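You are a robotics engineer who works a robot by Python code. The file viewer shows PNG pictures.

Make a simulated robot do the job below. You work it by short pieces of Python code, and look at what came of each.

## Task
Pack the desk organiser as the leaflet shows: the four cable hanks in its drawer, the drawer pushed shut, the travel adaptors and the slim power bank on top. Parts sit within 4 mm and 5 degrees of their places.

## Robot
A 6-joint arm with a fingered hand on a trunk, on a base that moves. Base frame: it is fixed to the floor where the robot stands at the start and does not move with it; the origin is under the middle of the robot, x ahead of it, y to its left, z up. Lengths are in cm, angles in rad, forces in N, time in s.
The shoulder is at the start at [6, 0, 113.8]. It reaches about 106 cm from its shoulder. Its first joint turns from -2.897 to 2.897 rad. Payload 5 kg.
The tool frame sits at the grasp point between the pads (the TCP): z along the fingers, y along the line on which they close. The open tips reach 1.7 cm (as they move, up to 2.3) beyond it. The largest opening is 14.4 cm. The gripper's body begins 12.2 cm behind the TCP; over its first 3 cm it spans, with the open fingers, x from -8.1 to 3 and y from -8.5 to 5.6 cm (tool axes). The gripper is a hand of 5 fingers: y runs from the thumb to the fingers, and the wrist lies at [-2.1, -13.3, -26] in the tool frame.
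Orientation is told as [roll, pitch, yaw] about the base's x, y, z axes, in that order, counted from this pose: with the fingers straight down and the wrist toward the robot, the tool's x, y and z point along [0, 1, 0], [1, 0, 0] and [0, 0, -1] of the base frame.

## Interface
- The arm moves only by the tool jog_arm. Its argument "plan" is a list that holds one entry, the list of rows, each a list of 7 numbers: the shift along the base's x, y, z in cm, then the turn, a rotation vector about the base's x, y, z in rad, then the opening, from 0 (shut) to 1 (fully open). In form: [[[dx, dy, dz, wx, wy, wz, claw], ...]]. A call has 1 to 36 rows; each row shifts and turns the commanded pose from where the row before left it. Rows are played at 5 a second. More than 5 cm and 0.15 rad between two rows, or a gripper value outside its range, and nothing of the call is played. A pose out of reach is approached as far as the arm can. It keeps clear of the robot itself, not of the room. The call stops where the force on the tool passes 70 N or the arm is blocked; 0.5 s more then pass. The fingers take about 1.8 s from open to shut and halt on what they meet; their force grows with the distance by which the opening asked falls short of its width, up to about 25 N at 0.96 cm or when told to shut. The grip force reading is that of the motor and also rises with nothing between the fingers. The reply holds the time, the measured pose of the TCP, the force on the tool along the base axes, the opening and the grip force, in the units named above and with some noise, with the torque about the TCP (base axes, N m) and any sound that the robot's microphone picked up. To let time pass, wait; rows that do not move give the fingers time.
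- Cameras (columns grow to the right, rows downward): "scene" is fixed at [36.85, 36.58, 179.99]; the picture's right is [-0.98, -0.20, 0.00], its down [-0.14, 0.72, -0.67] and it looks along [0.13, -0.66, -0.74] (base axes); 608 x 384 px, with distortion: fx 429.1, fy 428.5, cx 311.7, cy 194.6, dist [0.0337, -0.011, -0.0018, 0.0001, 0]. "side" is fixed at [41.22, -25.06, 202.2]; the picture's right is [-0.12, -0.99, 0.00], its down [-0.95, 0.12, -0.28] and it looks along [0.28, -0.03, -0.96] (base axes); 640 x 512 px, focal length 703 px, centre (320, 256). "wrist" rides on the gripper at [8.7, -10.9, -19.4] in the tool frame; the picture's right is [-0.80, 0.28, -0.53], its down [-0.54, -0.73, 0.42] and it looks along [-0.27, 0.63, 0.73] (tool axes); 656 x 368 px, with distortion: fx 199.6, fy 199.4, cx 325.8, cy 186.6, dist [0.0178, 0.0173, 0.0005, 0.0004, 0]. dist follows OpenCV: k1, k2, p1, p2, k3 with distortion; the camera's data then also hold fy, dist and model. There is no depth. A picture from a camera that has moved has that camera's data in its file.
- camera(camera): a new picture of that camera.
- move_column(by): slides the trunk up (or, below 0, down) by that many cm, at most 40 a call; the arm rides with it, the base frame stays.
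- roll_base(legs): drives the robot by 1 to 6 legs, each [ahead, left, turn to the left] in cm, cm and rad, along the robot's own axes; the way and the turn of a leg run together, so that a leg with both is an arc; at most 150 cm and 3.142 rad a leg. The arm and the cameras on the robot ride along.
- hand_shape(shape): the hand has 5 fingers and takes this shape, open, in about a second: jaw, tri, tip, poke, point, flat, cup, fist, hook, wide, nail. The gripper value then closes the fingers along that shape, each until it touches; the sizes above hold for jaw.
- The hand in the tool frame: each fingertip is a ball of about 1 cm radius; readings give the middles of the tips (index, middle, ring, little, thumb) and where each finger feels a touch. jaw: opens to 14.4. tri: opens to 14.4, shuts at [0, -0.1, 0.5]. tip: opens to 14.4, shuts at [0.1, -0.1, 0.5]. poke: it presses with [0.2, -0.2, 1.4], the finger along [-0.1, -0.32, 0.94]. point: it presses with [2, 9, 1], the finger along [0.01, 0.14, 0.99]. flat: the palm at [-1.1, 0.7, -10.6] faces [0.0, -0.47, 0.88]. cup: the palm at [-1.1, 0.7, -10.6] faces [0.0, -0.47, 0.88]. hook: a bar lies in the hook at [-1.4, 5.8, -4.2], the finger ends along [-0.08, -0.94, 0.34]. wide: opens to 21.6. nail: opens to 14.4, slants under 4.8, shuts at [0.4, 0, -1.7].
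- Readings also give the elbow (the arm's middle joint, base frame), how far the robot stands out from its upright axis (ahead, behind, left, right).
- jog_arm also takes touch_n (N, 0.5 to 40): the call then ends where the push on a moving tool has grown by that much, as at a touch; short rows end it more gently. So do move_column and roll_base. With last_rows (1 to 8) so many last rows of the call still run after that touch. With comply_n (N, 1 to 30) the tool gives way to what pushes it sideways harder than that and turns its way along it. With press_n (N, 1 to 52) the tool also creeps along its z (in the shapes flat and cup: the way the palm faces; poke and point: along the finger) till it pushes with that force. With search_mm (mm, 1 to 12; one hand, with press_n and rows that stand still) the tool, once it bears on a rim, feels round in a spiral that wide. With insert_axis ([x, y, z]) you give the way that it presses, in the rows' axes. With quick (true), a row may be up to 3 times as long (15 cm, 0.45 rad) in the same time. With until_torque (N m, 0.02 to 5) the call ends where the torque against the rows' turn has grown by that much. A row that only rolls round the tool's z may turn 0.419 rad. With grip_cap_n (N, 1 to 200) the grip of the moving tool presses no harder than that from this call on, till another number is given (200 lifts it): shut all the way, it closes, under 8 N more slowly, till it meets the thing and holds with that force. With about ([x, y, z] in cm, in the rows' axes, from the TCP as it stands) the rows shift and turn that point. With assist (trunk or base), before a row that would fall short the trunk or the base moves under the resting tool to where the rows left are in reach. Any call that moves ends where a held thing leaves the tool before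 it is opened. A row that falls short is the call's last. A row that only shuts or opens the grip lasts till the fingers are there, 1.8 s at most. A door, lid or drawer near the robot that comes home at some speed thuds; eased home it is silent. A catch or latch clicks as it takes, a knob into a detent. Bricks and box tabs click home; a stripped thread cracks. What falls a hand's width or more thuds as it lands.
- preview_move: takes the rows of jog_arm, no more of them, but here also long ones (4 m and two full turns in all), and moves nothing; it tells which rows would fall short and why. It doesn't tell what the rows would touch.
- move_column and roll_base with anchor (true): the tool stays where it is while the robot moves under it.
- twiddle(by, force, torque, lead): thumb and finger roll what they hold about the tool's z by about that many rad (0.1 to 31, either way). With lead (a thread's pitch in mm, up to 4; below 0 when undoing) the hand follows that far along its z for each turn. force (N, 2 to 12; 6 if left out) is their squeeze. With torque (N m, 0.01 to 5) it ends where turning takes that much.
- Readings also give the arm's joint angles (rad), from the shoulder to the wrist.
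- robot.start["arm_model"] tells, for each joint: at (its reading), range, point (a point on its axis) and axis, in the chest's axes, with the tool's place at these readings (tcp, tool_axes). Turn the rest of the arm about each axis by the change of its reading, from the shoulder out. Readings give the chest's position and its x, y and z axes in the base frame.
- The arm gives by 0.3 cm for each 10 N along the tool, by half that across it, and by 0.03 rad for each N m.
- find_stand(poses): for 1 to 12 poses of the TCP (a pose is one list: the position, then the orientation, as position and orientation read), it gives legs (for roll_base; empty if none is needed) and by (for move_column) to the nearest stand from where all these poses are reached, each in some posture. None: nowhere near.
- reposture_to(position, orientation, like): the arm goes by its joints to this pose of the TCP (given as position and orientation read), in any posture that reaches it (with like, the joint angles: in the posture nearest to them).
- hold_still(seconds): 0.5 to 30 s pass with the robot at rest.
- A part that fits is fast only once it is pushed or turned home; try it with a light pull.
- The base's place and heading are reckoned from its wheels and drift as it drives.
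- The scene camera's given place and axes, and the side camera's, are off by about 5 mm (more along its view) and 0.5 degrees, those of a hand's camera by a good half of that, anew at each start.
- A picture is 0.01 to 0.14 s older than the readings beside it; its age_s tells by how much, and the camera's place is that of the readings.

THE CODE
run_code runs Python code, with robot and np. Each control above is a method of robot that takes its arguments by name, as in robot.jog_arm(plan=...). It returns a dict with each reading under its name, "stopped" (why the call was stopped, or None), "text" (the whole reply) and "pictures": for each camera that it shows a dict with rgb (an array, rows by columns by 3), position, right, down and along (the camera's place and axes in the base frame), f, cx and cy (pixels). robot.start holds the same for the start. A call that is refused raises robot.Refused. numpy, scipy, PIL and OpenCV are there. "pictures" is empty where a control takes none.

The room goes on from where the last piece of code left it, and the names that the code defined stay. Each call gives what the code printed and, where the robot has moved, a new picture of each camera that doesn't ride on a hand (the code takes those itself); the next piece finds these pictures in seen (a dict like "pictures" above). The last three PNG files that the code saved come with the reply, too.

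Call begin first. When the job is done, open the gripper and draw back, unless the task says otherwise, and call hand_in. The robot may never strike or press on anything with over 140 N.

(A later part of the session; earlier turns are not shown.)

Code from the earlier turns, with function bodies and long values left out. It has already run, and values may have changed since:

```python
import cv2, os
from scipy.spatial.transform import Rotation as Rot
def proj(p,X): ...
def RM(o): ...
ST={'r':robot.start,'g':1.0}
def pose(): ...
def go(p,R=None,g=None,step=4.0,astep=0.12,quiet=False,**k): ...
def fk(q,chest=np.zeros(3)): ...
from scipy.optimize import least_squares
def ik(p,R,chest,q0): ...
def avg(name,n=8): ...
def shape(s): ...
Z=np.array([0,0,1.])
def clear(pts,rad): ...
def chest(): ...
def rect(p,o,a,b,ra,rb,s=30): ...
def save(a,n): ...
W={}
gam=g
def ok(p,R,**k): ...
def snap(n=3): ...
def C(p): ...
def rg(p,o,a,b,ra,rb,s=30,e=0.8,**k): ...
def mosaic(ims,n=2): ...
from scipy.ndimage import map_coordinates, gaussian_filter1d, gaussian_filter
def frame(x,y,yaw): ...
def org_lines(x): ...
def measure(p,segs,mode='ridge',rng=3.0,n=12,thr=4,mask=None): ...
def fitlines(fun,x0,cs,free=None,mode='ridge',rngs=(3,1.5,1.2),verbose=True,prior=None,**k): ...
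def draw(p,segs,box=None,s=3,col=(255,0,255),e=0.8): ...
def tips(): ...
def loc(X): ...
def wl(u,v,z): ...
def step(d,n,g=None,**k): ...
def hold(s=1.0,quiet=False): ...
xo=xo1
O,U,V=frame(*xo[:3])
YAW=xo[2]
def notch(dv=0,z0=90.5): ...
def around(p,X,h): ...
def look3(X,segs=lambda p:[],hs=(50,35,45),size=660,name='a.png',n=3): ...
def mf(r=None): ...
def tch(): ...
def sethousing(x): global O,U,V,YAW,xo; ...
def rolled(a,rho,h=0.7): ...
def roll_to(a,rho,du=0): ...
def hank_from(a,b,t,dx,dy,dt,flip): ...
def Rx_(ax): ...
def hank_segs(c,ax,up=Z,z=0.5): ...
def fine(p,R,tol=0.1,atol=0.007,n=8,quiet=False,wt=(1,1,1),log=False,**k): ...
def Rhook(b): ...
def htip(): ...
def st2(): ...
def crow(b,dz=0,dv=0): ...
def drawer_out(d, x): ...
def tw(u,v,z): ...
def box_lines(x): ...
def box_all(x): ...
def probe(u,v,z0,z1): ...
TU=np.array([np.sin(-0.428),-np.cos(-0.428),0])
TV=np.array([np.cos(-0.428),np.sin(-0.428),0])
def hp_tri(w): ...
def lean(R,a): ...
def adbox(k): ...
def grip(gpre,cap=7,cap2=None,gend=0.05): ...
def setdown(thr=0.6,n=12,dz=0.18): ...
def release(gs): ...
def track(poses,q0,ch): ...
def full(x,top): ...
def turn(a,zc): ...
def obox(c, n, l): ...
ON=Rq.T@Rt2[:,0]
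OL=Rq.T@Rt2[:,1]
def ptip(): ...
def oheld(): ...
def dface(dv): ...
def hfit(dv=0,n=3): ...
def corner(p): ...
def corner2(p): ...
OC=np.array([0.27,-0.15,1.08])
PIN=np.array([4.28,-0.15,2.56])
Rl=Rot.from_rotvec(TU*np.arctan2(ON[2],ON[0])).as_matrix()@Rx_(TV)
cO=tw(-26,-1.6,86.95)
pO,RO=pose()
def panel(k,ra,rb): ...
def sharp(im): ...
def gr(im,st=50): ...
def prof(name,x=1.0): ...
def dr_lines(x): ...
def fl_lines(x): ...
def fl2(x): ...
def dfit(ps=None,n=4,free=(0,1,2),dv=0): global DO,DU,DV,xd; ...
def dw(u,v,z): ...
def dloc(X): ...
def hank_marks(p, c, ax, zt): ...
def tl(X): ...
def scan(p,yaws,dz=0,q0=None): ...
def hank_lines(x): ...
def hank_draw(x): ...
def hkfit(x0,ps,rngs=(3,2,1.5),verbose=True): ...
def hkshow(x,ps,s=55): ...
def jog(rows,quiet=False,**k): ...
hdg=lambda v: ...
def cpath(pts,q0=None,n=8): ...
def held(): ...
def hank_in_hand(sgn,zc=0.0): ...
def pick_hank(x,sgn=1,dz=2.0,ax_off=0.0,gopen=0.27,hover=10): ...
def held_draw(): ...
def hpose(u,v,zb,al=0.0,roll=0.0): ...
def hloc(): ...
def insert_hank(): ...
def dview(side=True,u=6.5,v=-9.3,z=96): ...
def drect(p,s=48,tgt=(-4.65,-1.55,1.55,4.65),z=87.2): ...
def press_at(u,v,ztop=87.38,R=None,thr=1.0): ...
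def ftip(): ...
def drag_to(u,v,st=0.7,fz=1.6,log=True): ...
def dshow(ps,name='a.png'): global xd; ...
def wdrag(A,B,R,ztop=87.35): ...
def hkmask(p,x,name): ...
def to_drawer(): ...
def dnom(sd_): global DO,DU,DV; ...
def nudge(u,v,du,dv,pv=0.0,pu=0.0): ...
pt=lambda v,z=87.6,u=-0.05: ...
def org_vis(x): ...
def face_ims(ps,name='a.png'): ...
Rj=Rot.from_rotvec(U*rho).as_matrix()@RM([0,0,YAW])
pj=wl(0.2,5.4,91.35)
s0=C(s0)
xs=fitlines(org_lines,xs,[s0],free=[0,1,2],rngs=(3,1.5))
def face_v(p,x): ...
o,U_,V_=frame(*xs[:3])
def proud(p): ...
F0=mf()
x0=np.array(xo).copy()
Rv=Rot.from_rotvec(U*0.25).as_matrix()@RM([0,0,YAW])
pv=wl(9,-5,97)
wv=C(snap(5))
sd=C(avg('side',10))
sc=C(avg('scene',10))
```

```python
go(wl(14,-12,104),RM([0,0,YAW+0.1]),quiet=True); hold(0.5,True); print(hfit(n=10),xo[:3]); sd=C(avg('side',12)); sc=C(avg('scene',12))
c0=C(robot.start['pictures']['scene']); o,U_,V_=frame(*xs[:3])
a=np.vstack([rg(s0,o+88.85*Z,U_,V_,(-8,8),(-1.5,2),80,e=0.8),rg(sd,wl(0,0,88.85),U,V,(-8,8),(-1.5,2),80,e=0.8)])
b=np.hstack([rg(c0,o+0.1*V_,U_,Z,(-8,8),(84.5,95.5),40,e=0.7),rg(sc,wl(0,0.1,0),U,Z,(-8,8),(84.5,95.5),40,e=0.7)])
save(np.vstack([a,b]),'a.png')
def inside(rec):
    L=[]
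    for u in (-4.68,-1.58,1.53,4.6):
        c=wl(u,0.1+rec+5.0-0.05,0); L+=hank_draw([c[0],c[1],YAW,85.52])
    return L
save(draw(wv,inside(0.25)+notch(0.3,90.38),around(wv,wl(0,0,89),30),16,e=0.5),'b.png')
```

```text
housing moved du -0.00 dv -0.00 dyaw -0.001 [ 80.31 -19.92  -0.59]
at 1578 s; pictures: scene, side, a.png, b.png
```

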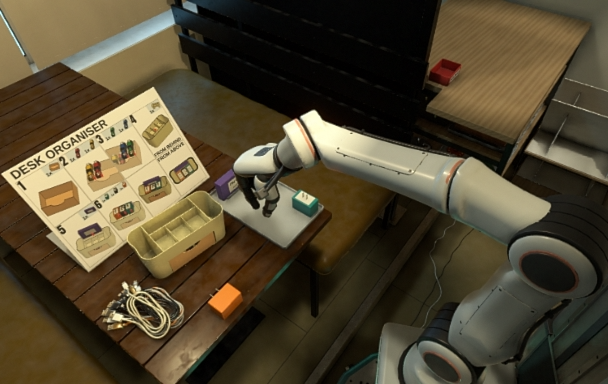

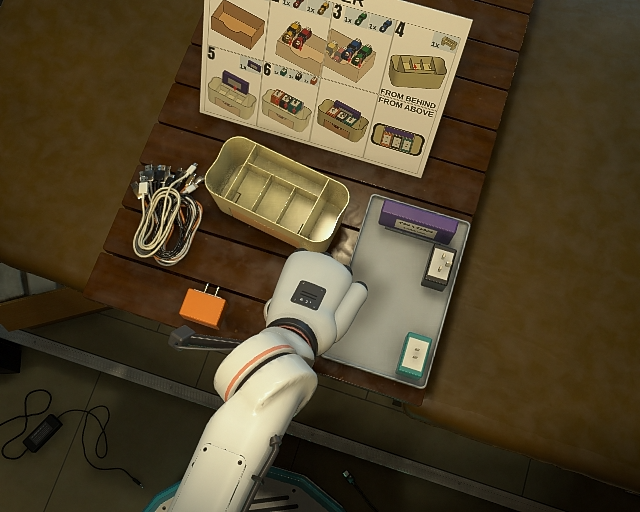

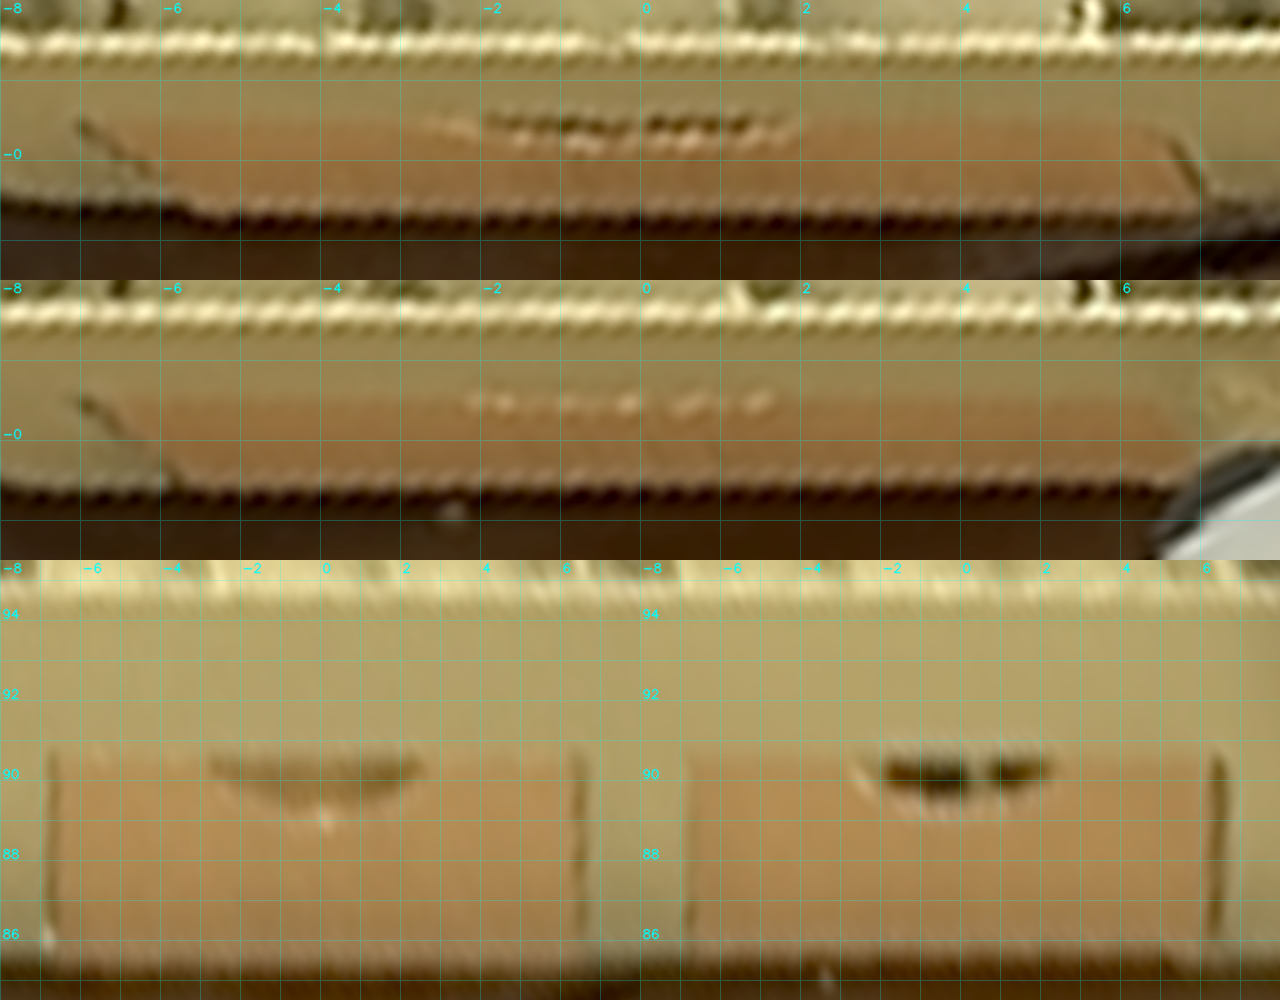

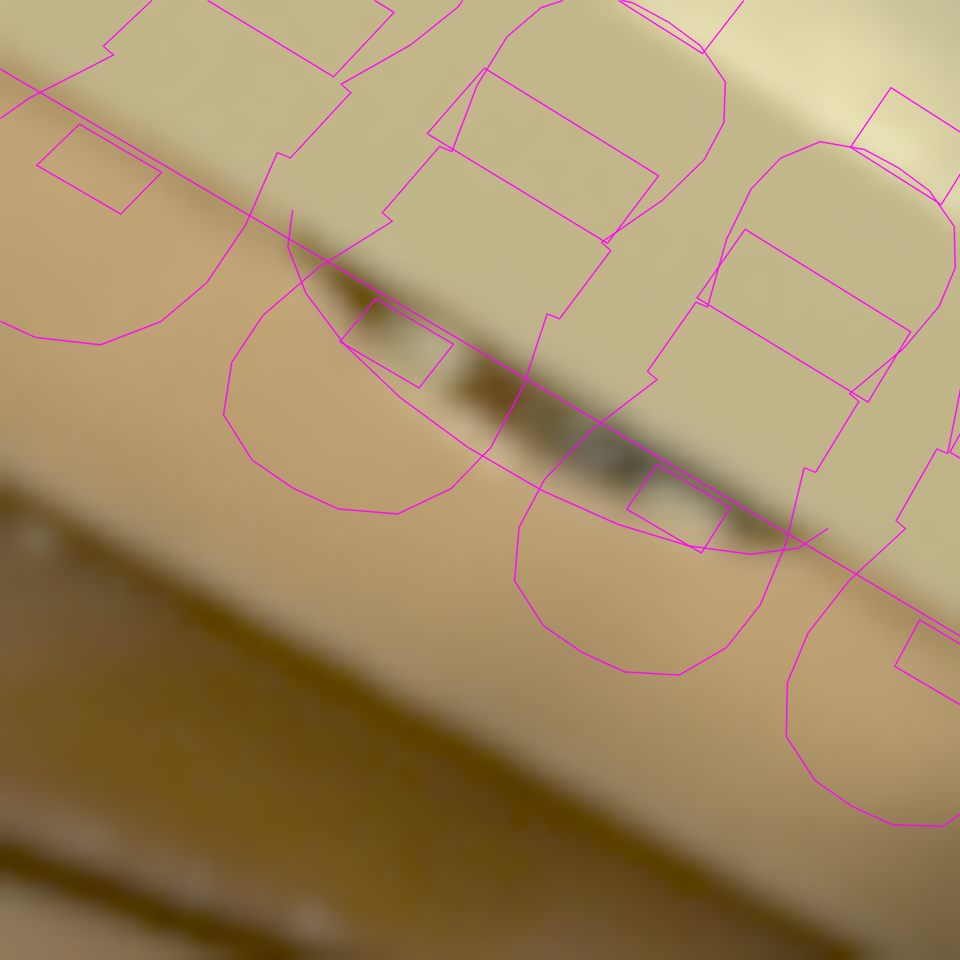

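```python
wp=wv; RcT=wp['tR'].T@np.array([wp['right'],wp['down'],wp['along']]).T; pcT=wp['tR'].T@(wp['position']-wp['tp']); print(pcT)
HT,HTr=hp_tri(1.4)
def view_poses(Cp,X,px=(150,160),minc=2.5):
    d=np.array([(px[0]-325.8)/200,(px[1]-186.6)/200,1.0]); d=RcT@(d/np.linalg.norm(d)); t=(X-Cp)/np.linalg.norm(X-Cp)
    R0_=Rot.align_vectors([t],[d])[0].as_matrix(); out=[]; q0=np.array(ST['r']['joint angles']); p0,Rn=pose()
    for a in np.arange(0,6.28,0.2):
        R=Rot.from_rotvec(t*a).as_matrix()@R0_; p=Cp-R@pcT; cl=clear(p+HT@R.T,HTr).min()
        if cl<minc: continue
        w=Rot.from_matrix(R@Rn.T).as_rotvec(); q=q0.copy(); em=0; mn=9
        for s in np.linspace(0,1,9)[1:]:
            q,e=ik(p0+(p-p0)*s,Rot.from_rotvec(w*s).as_matrix()@Rn,chest(),q); em=max(em,e); mn=min(mn,abs(q[5]))
        _,_,pts=fk(q,chest()); ca=clear(np.vstack([np.linspace(pts[3],pts[5],8),pts[6]]),6.5).min()
        if em<0.05: out.append((p,R)); print(len(out)-1,'a %.1f turn %.2f clear %.1f arm %.1f minq5 %.2f'%(a,np.linalg.norm(w),cl,ca,mn),p,q)
    return out
vp=view_poses(wl(0,-7.5,98.5),wl(0,0.2,89.6))
```

```text
[  8.34 -10.78 -19.32]
at 1578 s; pictures: none, as the robot has not moved
```

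```python
for Cp,px in [(wl(0,-9,100.5),(110,120)),(wl(0,-9,100.5),(110,230)),(wl(0,-9,100.5),(250,70)),(wl(0,-11,103),(180,180))]:
    print(loc(Cp),px); vp=view_poses(Cp,wl(0,0.2,89.6),px,minc=2)
```

```text
[ -0.   -9.  100.5] (110, 120)
0 a 0.6 turn 1.78 clear 4.2 arm 10.1 minq5 0.30 [ 94.33 -24.74 101.01] [ 0.17  0.38  0.    1.77 -2.72  0.31  1.04]
1 a 0.8 turn 1.60 clear 5.4 arm 10.3 minq5 0.36 [ 92.53 -27.97 101.26] [ 0.19  0.37  0.    1.78 -2.54  0.39  0.99]
2 a 1.0 turn 1.42 clear 5.5 arm 10.3 minq5 0.42 [ 90.26 -30.88 101.04] [ 0.21  0.36  0.    1.8  -2.41  0.47  0.99]
3 a 1.2 turn 1.25 clear 4.3 arm 10.2 minq5 0.47 [ 87.61 -33.37 100.35] [ 0.23  0.35  0.    1.82 -2.29  0.56  1.01]
4 a 1.4 turn 1.08 clear 2.8 arm 10.0 minq5 0.50 [ 84.68 -35.34  99.21] [ 0.24  0.34  0.    1.85 -2.19  0.64  1.05]
5 a 2.2 turn 0.65 clear 2.1 arm 9.2 minq5 0.61 [ 72.6  -36.74  91.4 ] [ 0.27  0.29  0.    1.98 -1.78  0.88  1.31]
[ -0.   -9.  100.5] (110, 230)
0 a 0.2 turn 1.51 clear 2.6 arm 9.3 minq5 0.05 [ 94.85 -23.16  97.99] [ 0.27  0.4   0.    1.75 -0.68 -0.28 -0.41]
[ -0.   -9.  100.5] (250, 70)
[  0. -11. 103.] (180, 180)
at 1578 s; pictures: none, as the robot has not moved
```

```python
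def pclear(p,R,P_=None,r_=None,n=12):
    P_=HT if P_ is None else P_; r_=HTr if r_ is None else r_
    p0,Rn=pose(); w=Rot.from_matrix(R@Rn.T).as_rotvec()
    return min(clear(p0+(p-p0)*s+P_@(Rot.from_rotvec(w*s).as_matrix()@Rn).T,r_).min() for s in np.linspace(0,1,n))
vp=view_poses(wl(0,-9,100.5),wl(0,0.2,89.6),(110,120),minc=4.5); p,R=vp[1]
print(pclear(p+Z*3,R)); assert pclear(p+Z*3,R)>2.5 and ok(p+Z*3,R); go(p+Z*3,R,quiet=True); go(p,R,quiet=True)
wv=C(snap(10)); W['shut2']=wv
def face_lines(x):
    o,U_,V_=frame(*x[:3]); P_=lambda u,v,z:o+u*U_+v*V_+z*Z
    return [(P_(-6,0,94.73),P_(6,0,94.73))]+org_lines(x)[1:]
xw=fitlines(org_lines,xo,[wv],free=[0,1,2],rngs=(5,3,1.5)); print(loc([xw[0],xw[1],0]),xw[2]-YAW)
save(draw(wv,org_lines(xw),None,2,e=0.7),'a.png')
save(draw(wv,inside(0.25)+notch(0.3,90.38),around(wv,wl(0,0,89.5),55),9,e=0.45),'b.png')
```

```text
0 a 0.8 turn 1.60 clear 5.4 arm 10.3 minq5 0.36 [ 92.53 -27.97 101.26] [ 0.19  0.37  0.    1.78 -2.54  0.39  0.99]
1 a 1.0 turn 1.42 clear 5.5 arm 10.3 minq5 0.42 [ 90.26 -30.88 101.04] [ 0.21  0.36  0.    1.8  -2.41  0.47  0.99]
7.214512364802333
fit [81.615, -20.744, -0.606, 94.731, 6.8, 10.942, 7.435, 94.004, 2.266, 93.657] [(34, 0.42)]
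[-0.04  1.54  0.  ] -0.01624163686768587
at 1584 s; pictures: scene, side, a.png, b.png
```

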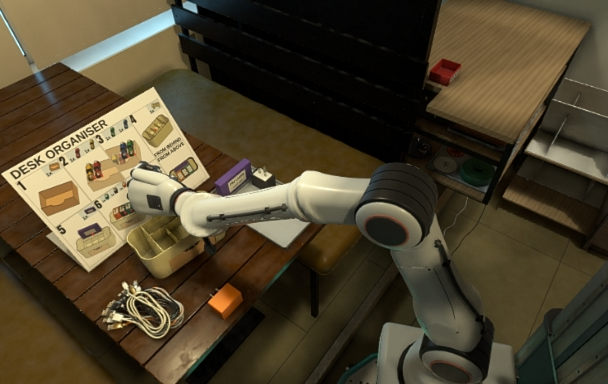

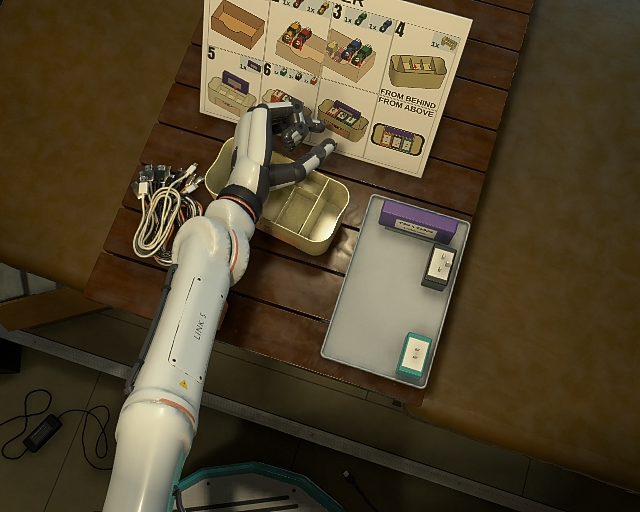

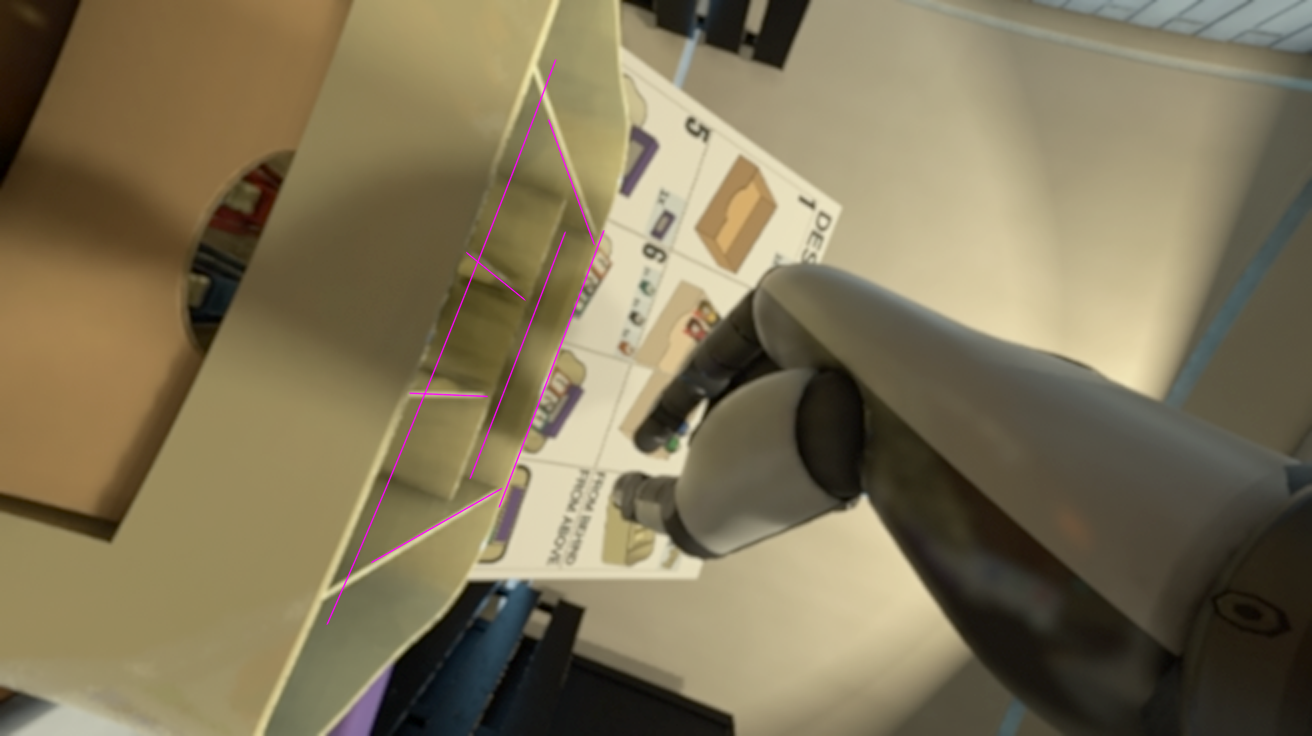

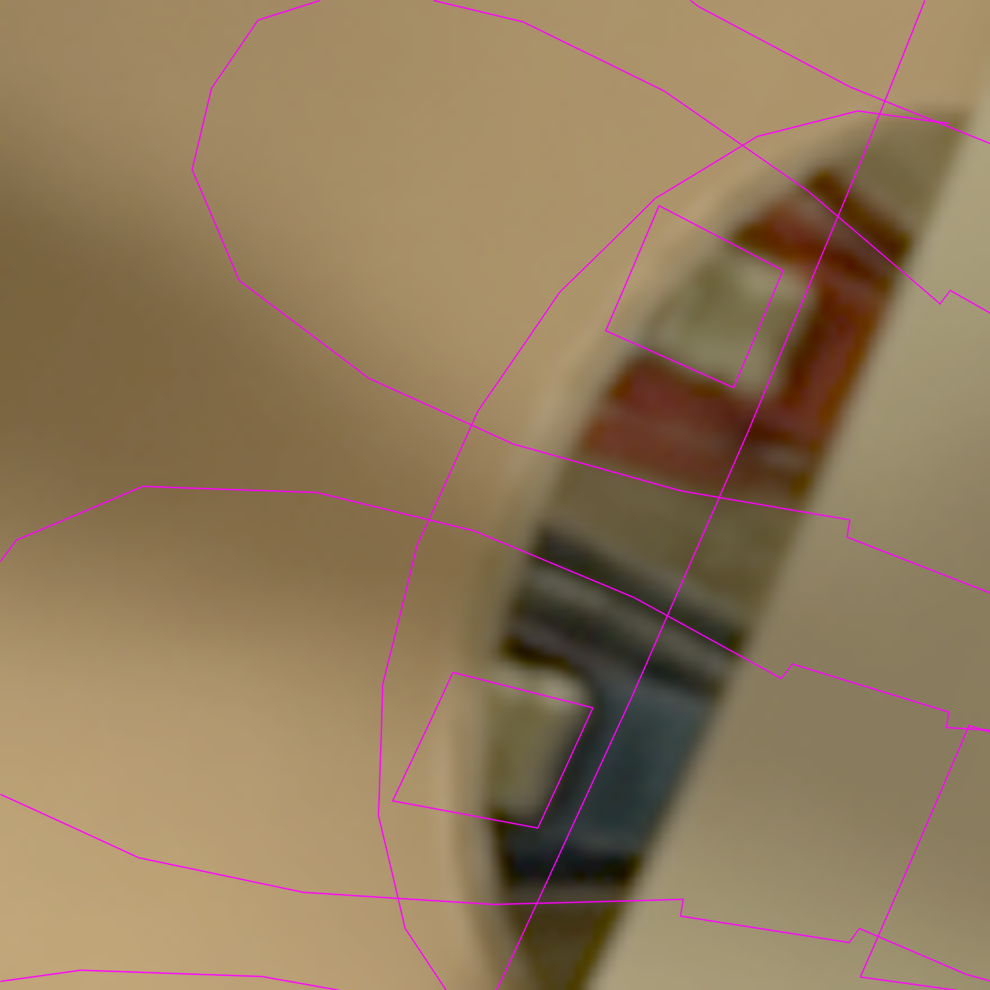

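```python
def camadj(p,d):
    q=dict(p); Rr=Rot.from_rotvec(d[3:]).as_matrix(); q['position']=p['position']+d[:3]
    for k in ('right','down','along'): q[k]=Rr@p[k]
    return q
def camfit(p,segs,modes,rngs=(3,2,1.5),sig=(0.15,0.008)):
    d=np.zeros(6)
    for r_ in rngs:
        m=measure(camadj(p,d),segs,modes,r_,thr=1.5)
        X=np.array([segs[k][0]+(segs[k][1]-segs[k][0])*t for k,t,_,_ in m]); uv=np.array([q[2] for q in m]); nn=np.array([q[3] for q in m])
        f=lambda d_:np.r_[((proj(camadj(p,d_),X)-uv)*nn).sum(1),0.3*d_[:3]/sig[0],0.3*d_[3:]/sig[1]]
        s=least_squares(f,d,loss='cauchy',f_scale=0.4); d=s.x
    res=f(d)[:-6]; ks=np.array([q[0] for q in m]); print('cam',np.round(d,3).tolist(),[(int(k),int((ks==k).sum()),round(float(np.median(res[ks==k])),2)) for k in np.unique(ks)])
    return camadj(p,d)
segs=org_lines(xo); segs[5]=(wl(-2.27,2.6,93.66),wl(-2.27,6.7,93.66)); segs[6]=(wl(2.27,2.6,93.66),wl(2.27,6.7,93.66))
w2=camfit(wv,segs,['ridge','edge','ridge','ridge','ridge','ridge','ridge'])
op=[(wl(-6.7,0.05,90.55),wl(6.7,0.05,90.55)),(wl(6.7,0.05,90.55),wl(6.7,0.3,85.1)),(wl(-7,0.3,85.0),wl(7,0.3,85.0))]
save(np.hstack([draw(p,segs+op,(0,0,330,368),2.3,e=0.7) for p in (wv,w2)]),'a.png')
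save(draw(w2,inside(0.25)+notch(0.3,90.38)[:-1]+op,around(wv,wl(0,0,89.5),55),9,e=0.45),'b.png')
```

```text
cam [0.093, -0.141, -0.186, -0.001, -0.002, 0.001] [(1, 2, 1.38), (2, 12, -0.01), (3, 12, -0.01), (4, 11, -0.08), (5, 11, -0.0), (6, 12, -0.0)]
at 1584 s; pictures: a.png, b.png
```

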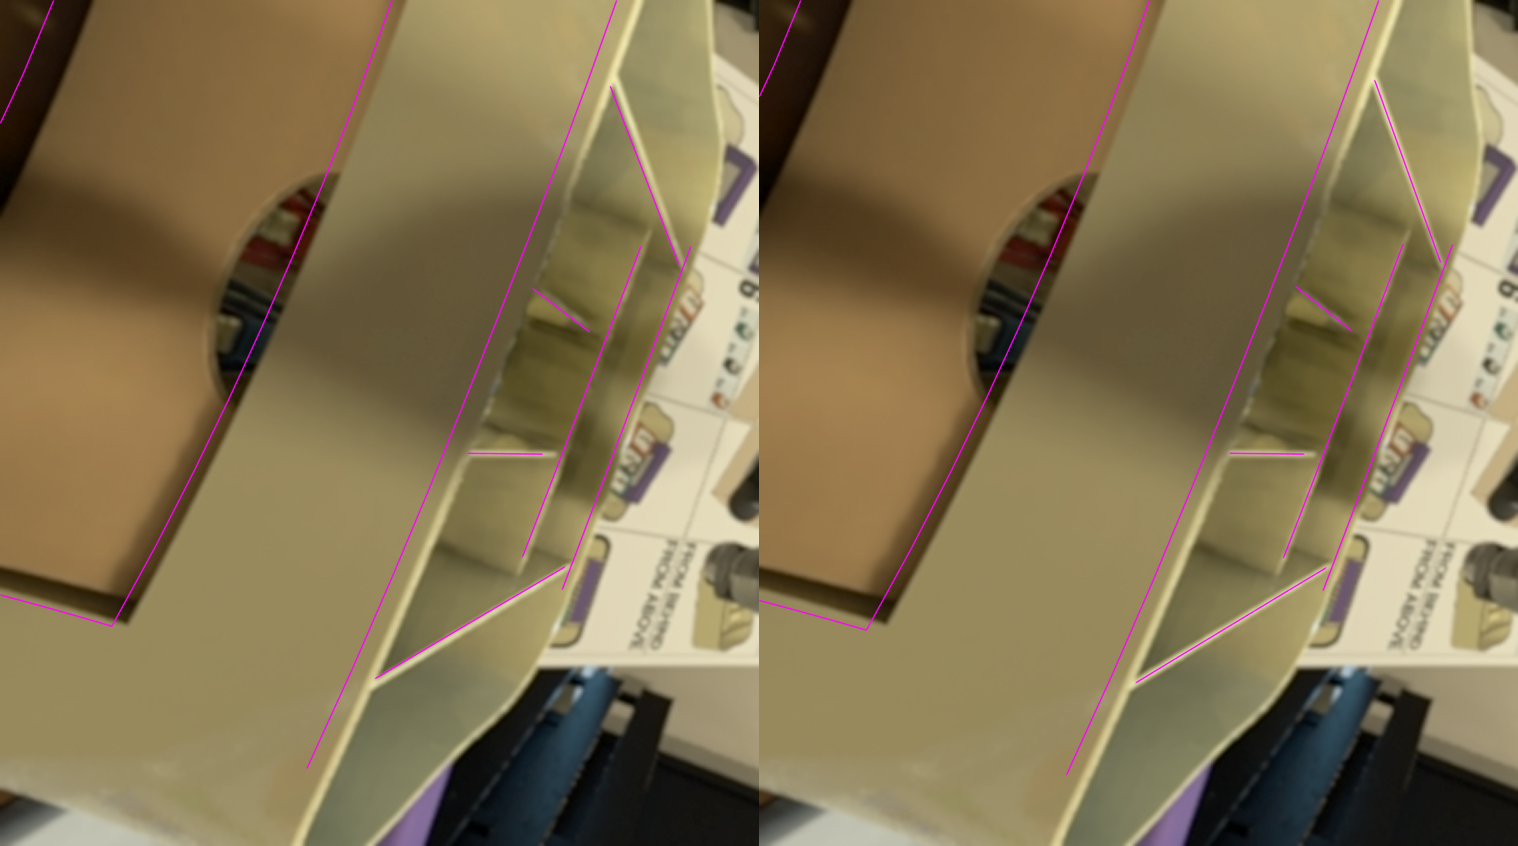

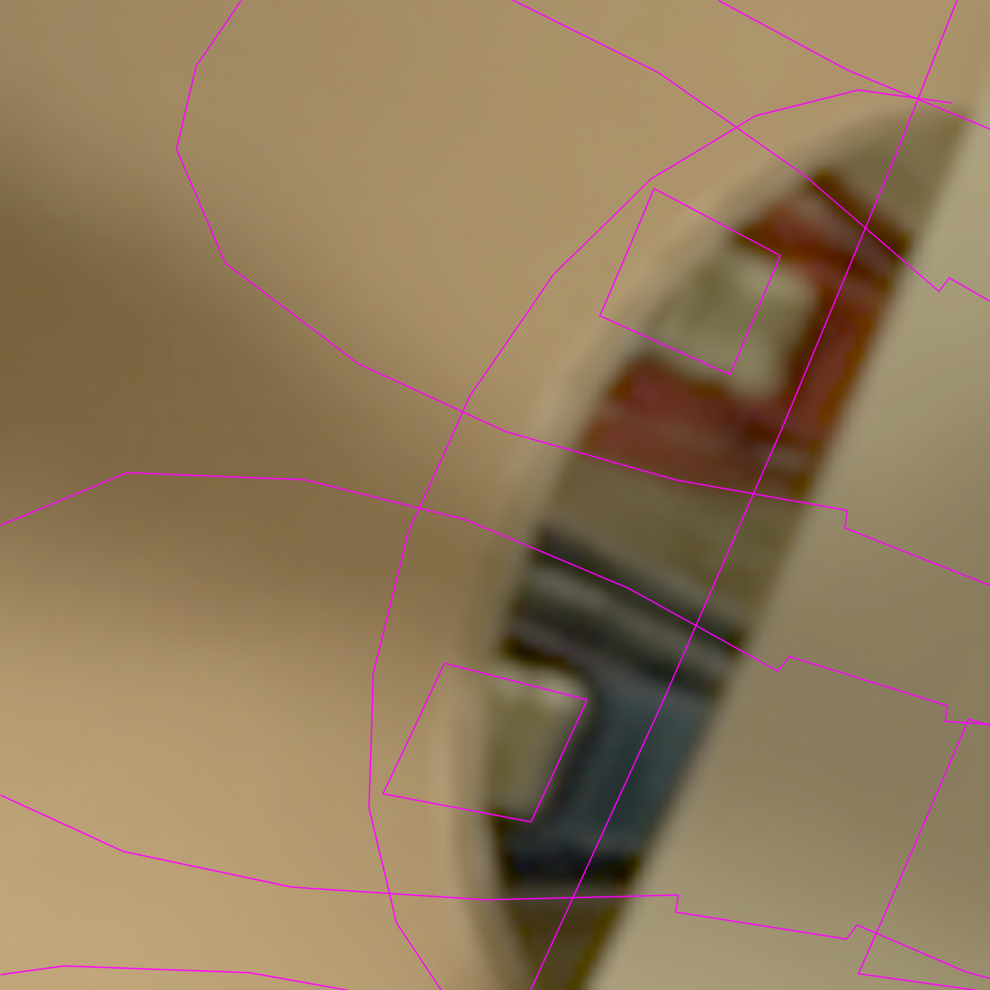

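```python
w1=camadj(wv,np.array([0.05,-0.1,-0.42,0,0,0]))
w2=camfit(w1,segs,['ridge','edge','ridge','ridge','ridge','ridge','ridge'],rngs=(5,3,1.5),sig=(0.2,0.012))
save(draw(w2,segs+op,(0,0,330,368),3,e=0.7),'a.png')
save(draw(w2,inside(0.25)+notch(0.3,90.38)[:-1]+op,around(wv,wl(0,0,89.5),55),9,e=0.45),'b.png')
save(np.hstack([rg(w2,wl(0,0,87.2),U,V,(-3,3),(0.5,4.5),110,e=0.45),rg(w2,wl(0,0,88.88),U,V,(-3,3),(-1,3),110,e=0.45)]),'c.png')
```

```text
cam [-0.488, 0.314, 0.25, -0.001, -0.001, 0.001] [(0, 12, -0.02), (1, 10, 0.5), (2, 12, -0.09), (3, 12, 0.0), (5, 12, 0.05), (6, 12, -0.0)]
at 1584 s; pictures: a.png, b.png, c.png
```

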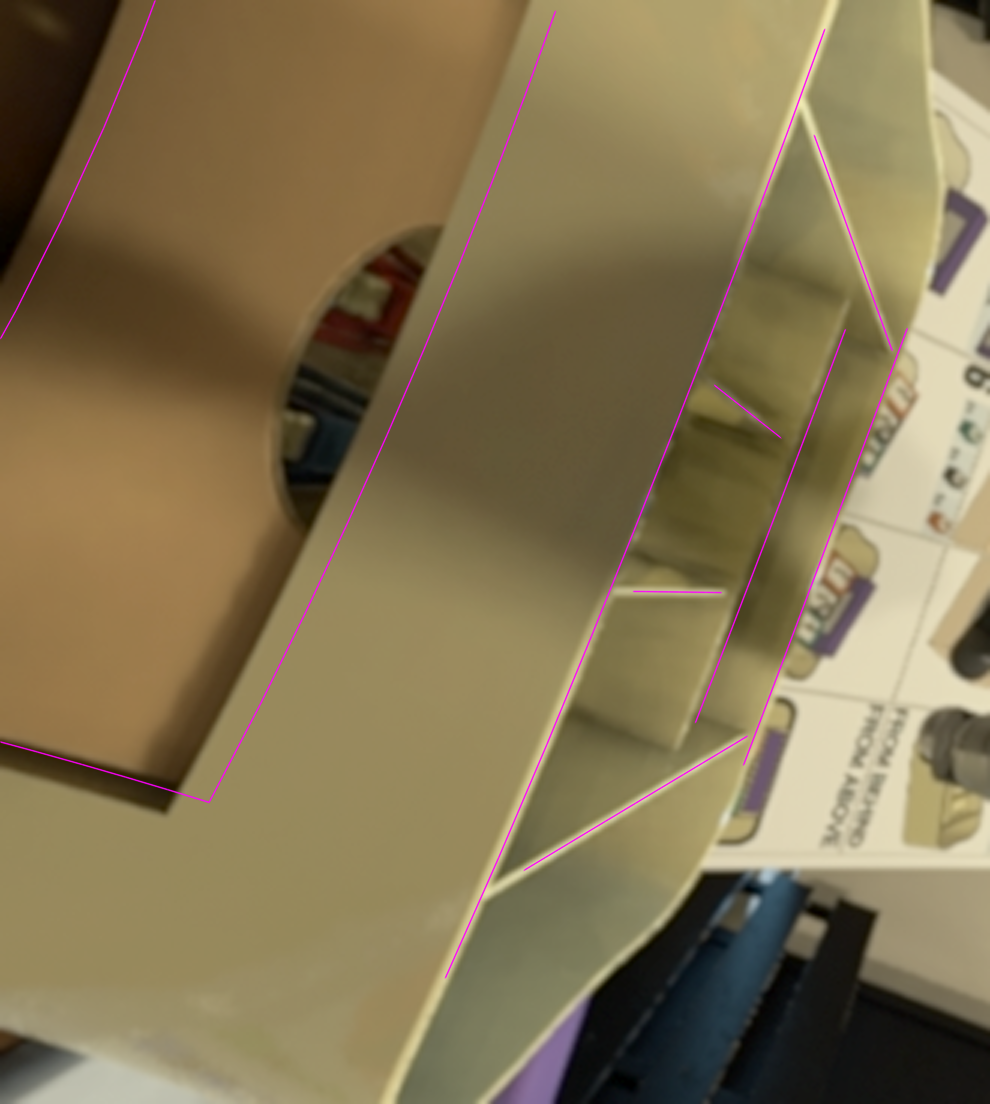

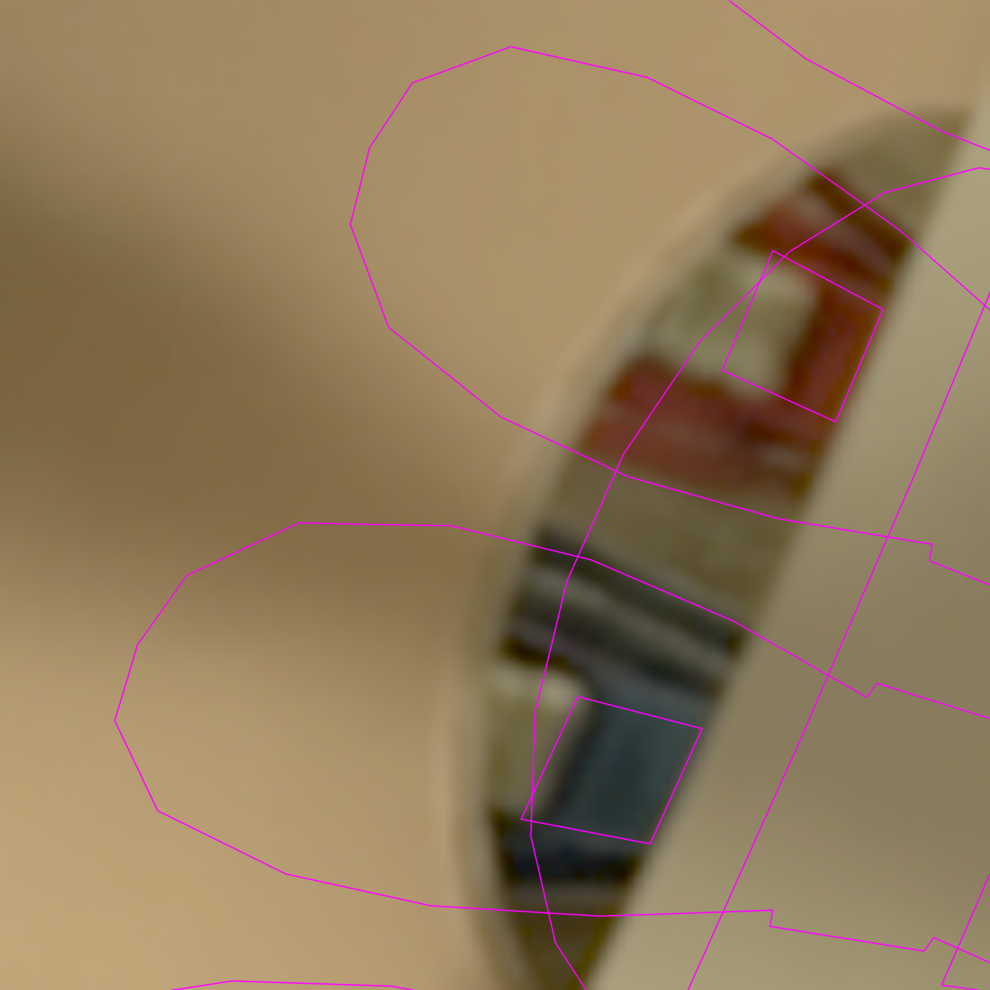

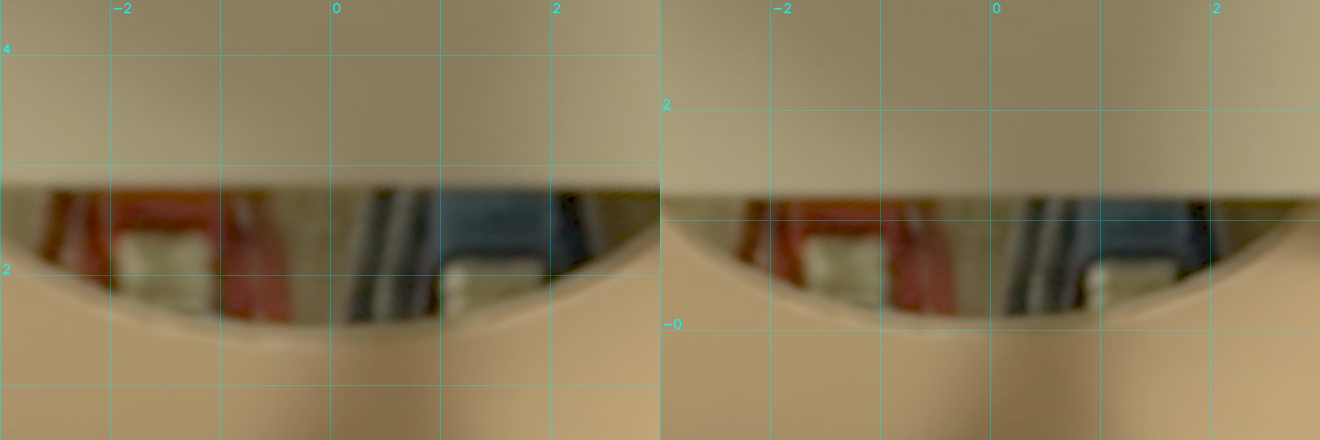

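```python
p,R=pose(); go(p+Z*4,R,quiet=True)
p3,R3=wl(8,-12,106),RM([0,0,YAW]); print(pclear(p3,R3)); assert ok(p3,R3); go(p3,R3,quiet=True)
p4,R4=tw(-22,-3,104),Rx_(TV); assert ok(p4,R4); go(p4,R4,quiet=True); print(ST['r']['joint angles'])
r=robot.move_column(by=16,anchor=True); ST['r']=r; print(r['joint angles'],chest())
shape('tri'); release([0.58])
assert ok(pO+Z*8,RO); go(pO+Z*8,RO,quiet=True); assert ok(pO,RO); go(pO+Z*4,RO,step=2,quiet=True)
ps=look3(cO,segs=lambda p:obox(pO+RO@OC-Z*0.1,RO@ON,RO@OL),hs=(80,40,50),name='b.png')
```

```text
8.369149498947424
[-0.075, 0.178, 0.0, 1.604, -1.271, 2.086, 1.4]
[-0.075, 0.314, 0.0, 1.838, -1.063, 1.649, 1.805] [ 12.24  -2.92 116.66]
released 8.35 None
at 1600 s; pictures: scene, side, b.png
```

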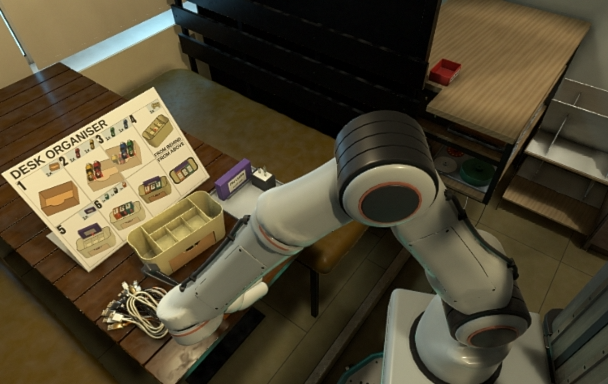

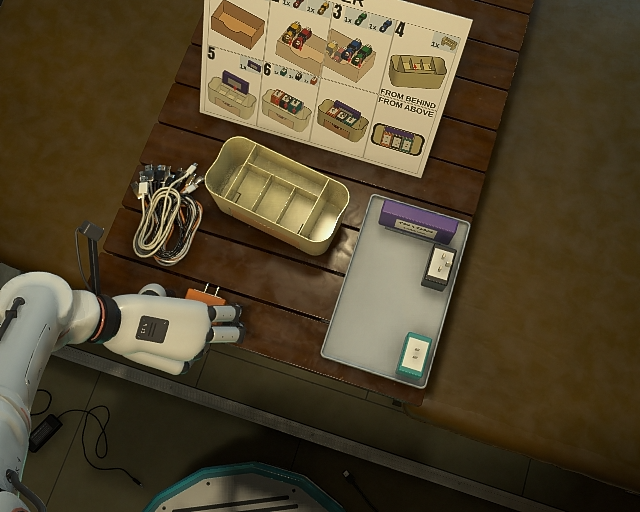

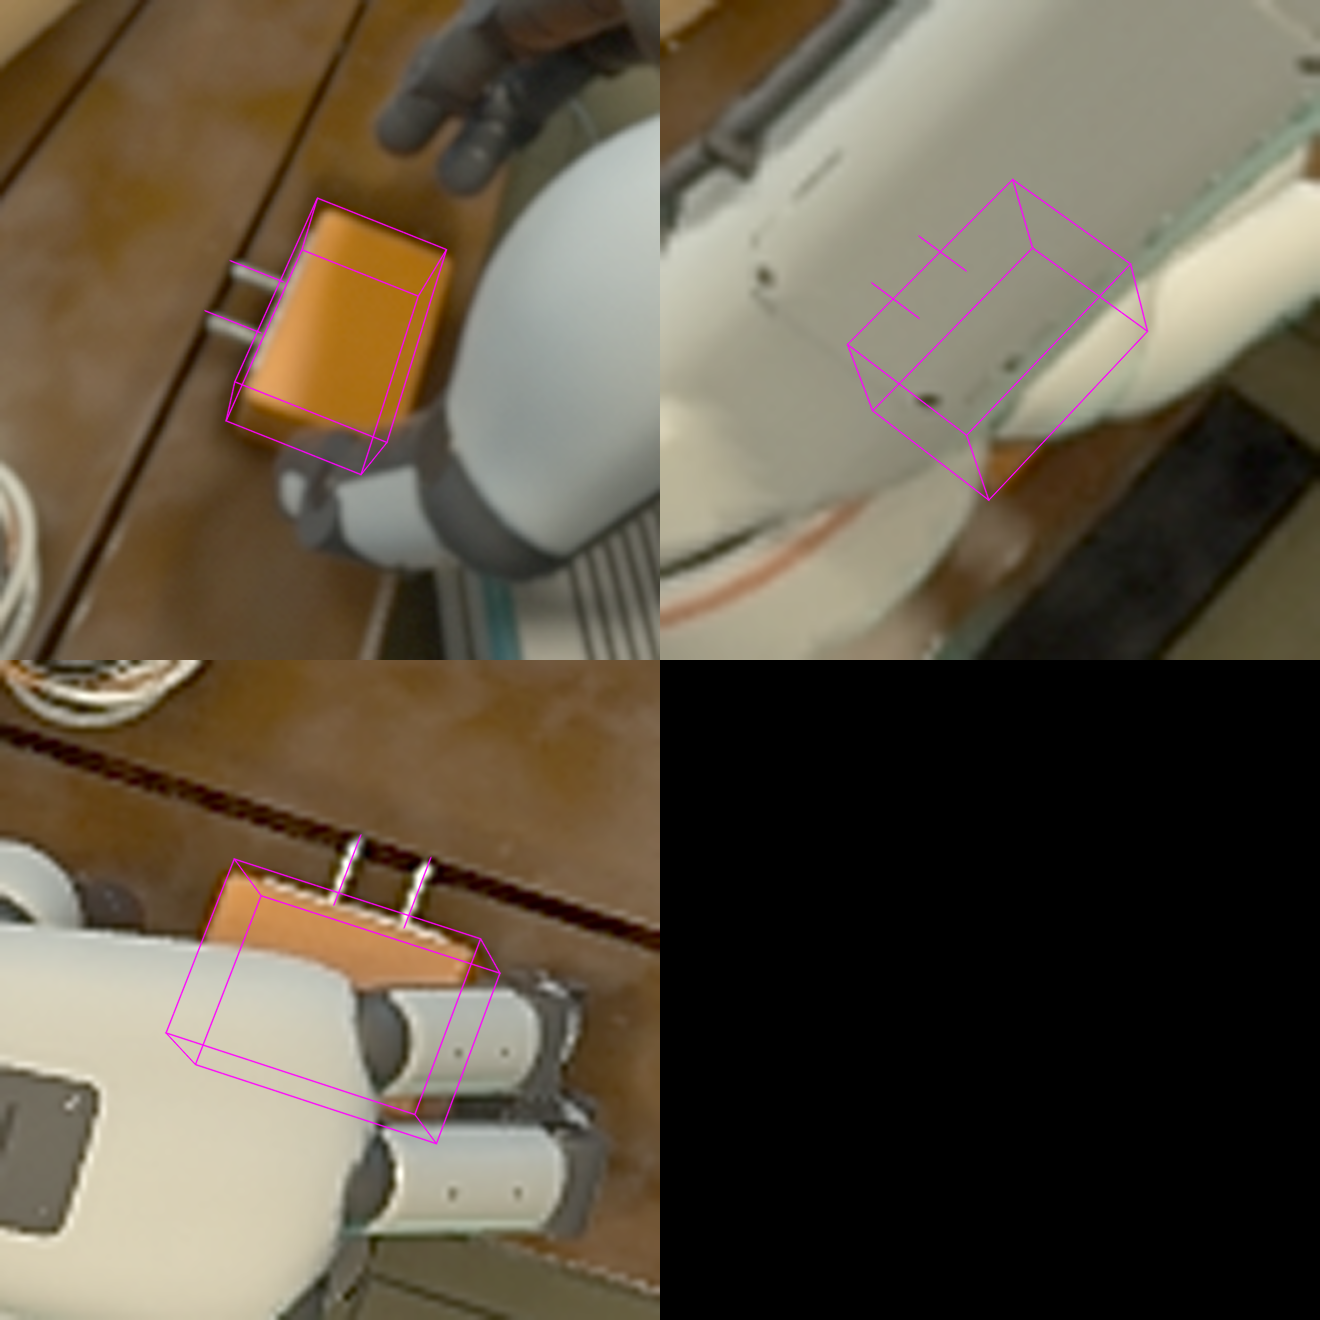

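```python
pgO=cO-Rl@OC; print(pgO,pO)
pgO=np.array([pO[0],pO[1],87.95])-TU*0.08
go(pgO+Z*0.2,Rl,step=1,quiet=True); fine(pgO,Rl,tol=0.08,n=5); grip(0.5,7,24,gend=0.2); p,R=pose(); print(p-pO)
step(Z*6,4,quiet=True); Rh=Rx_(V); print(hfit())
pf=wl(0,-3.5,93)-Rh@PIN; assert ok(pf,Rh); go(pf,Rh,step=2,astep=0.08,quiet=True)
go(wl(-0.1,-1.4,89.7)-Rh@PIN,Rh,step=1,quiet=True); fine(wl(-0.1,-1.2,89.65)-Rh@PIN,Rh,tol=0.1,n=3); print(ptip())
ps=look3(wl(0,-1,89.7),segs=lambda p:oheld()+notch(),hs=(70,40,50))
```

```text
[67.74 -8.67 87.87] [67.58 -8.64 87.9 ]
fine: err [-0.08  0.07 -0.04] [0.002, 0.002, 0.003] it 5
grip w 5.83 gf 24.6 touch: [[1.34, 3.14, 0.6], [-1.37, 3.23, 0.62], -, -, [0.02, -3.41, 0.42]]
[0.03 0.15 0.13]
housing moved du -0.00 dv 0.00 dyaw -0.000
fine: err [-0.03  0.03  0.04] [0.001, 0.001, 0.004] it 2
[-0.12 -1.24 89.69]
at 1614 s; pictures: scene, side, a.png
```

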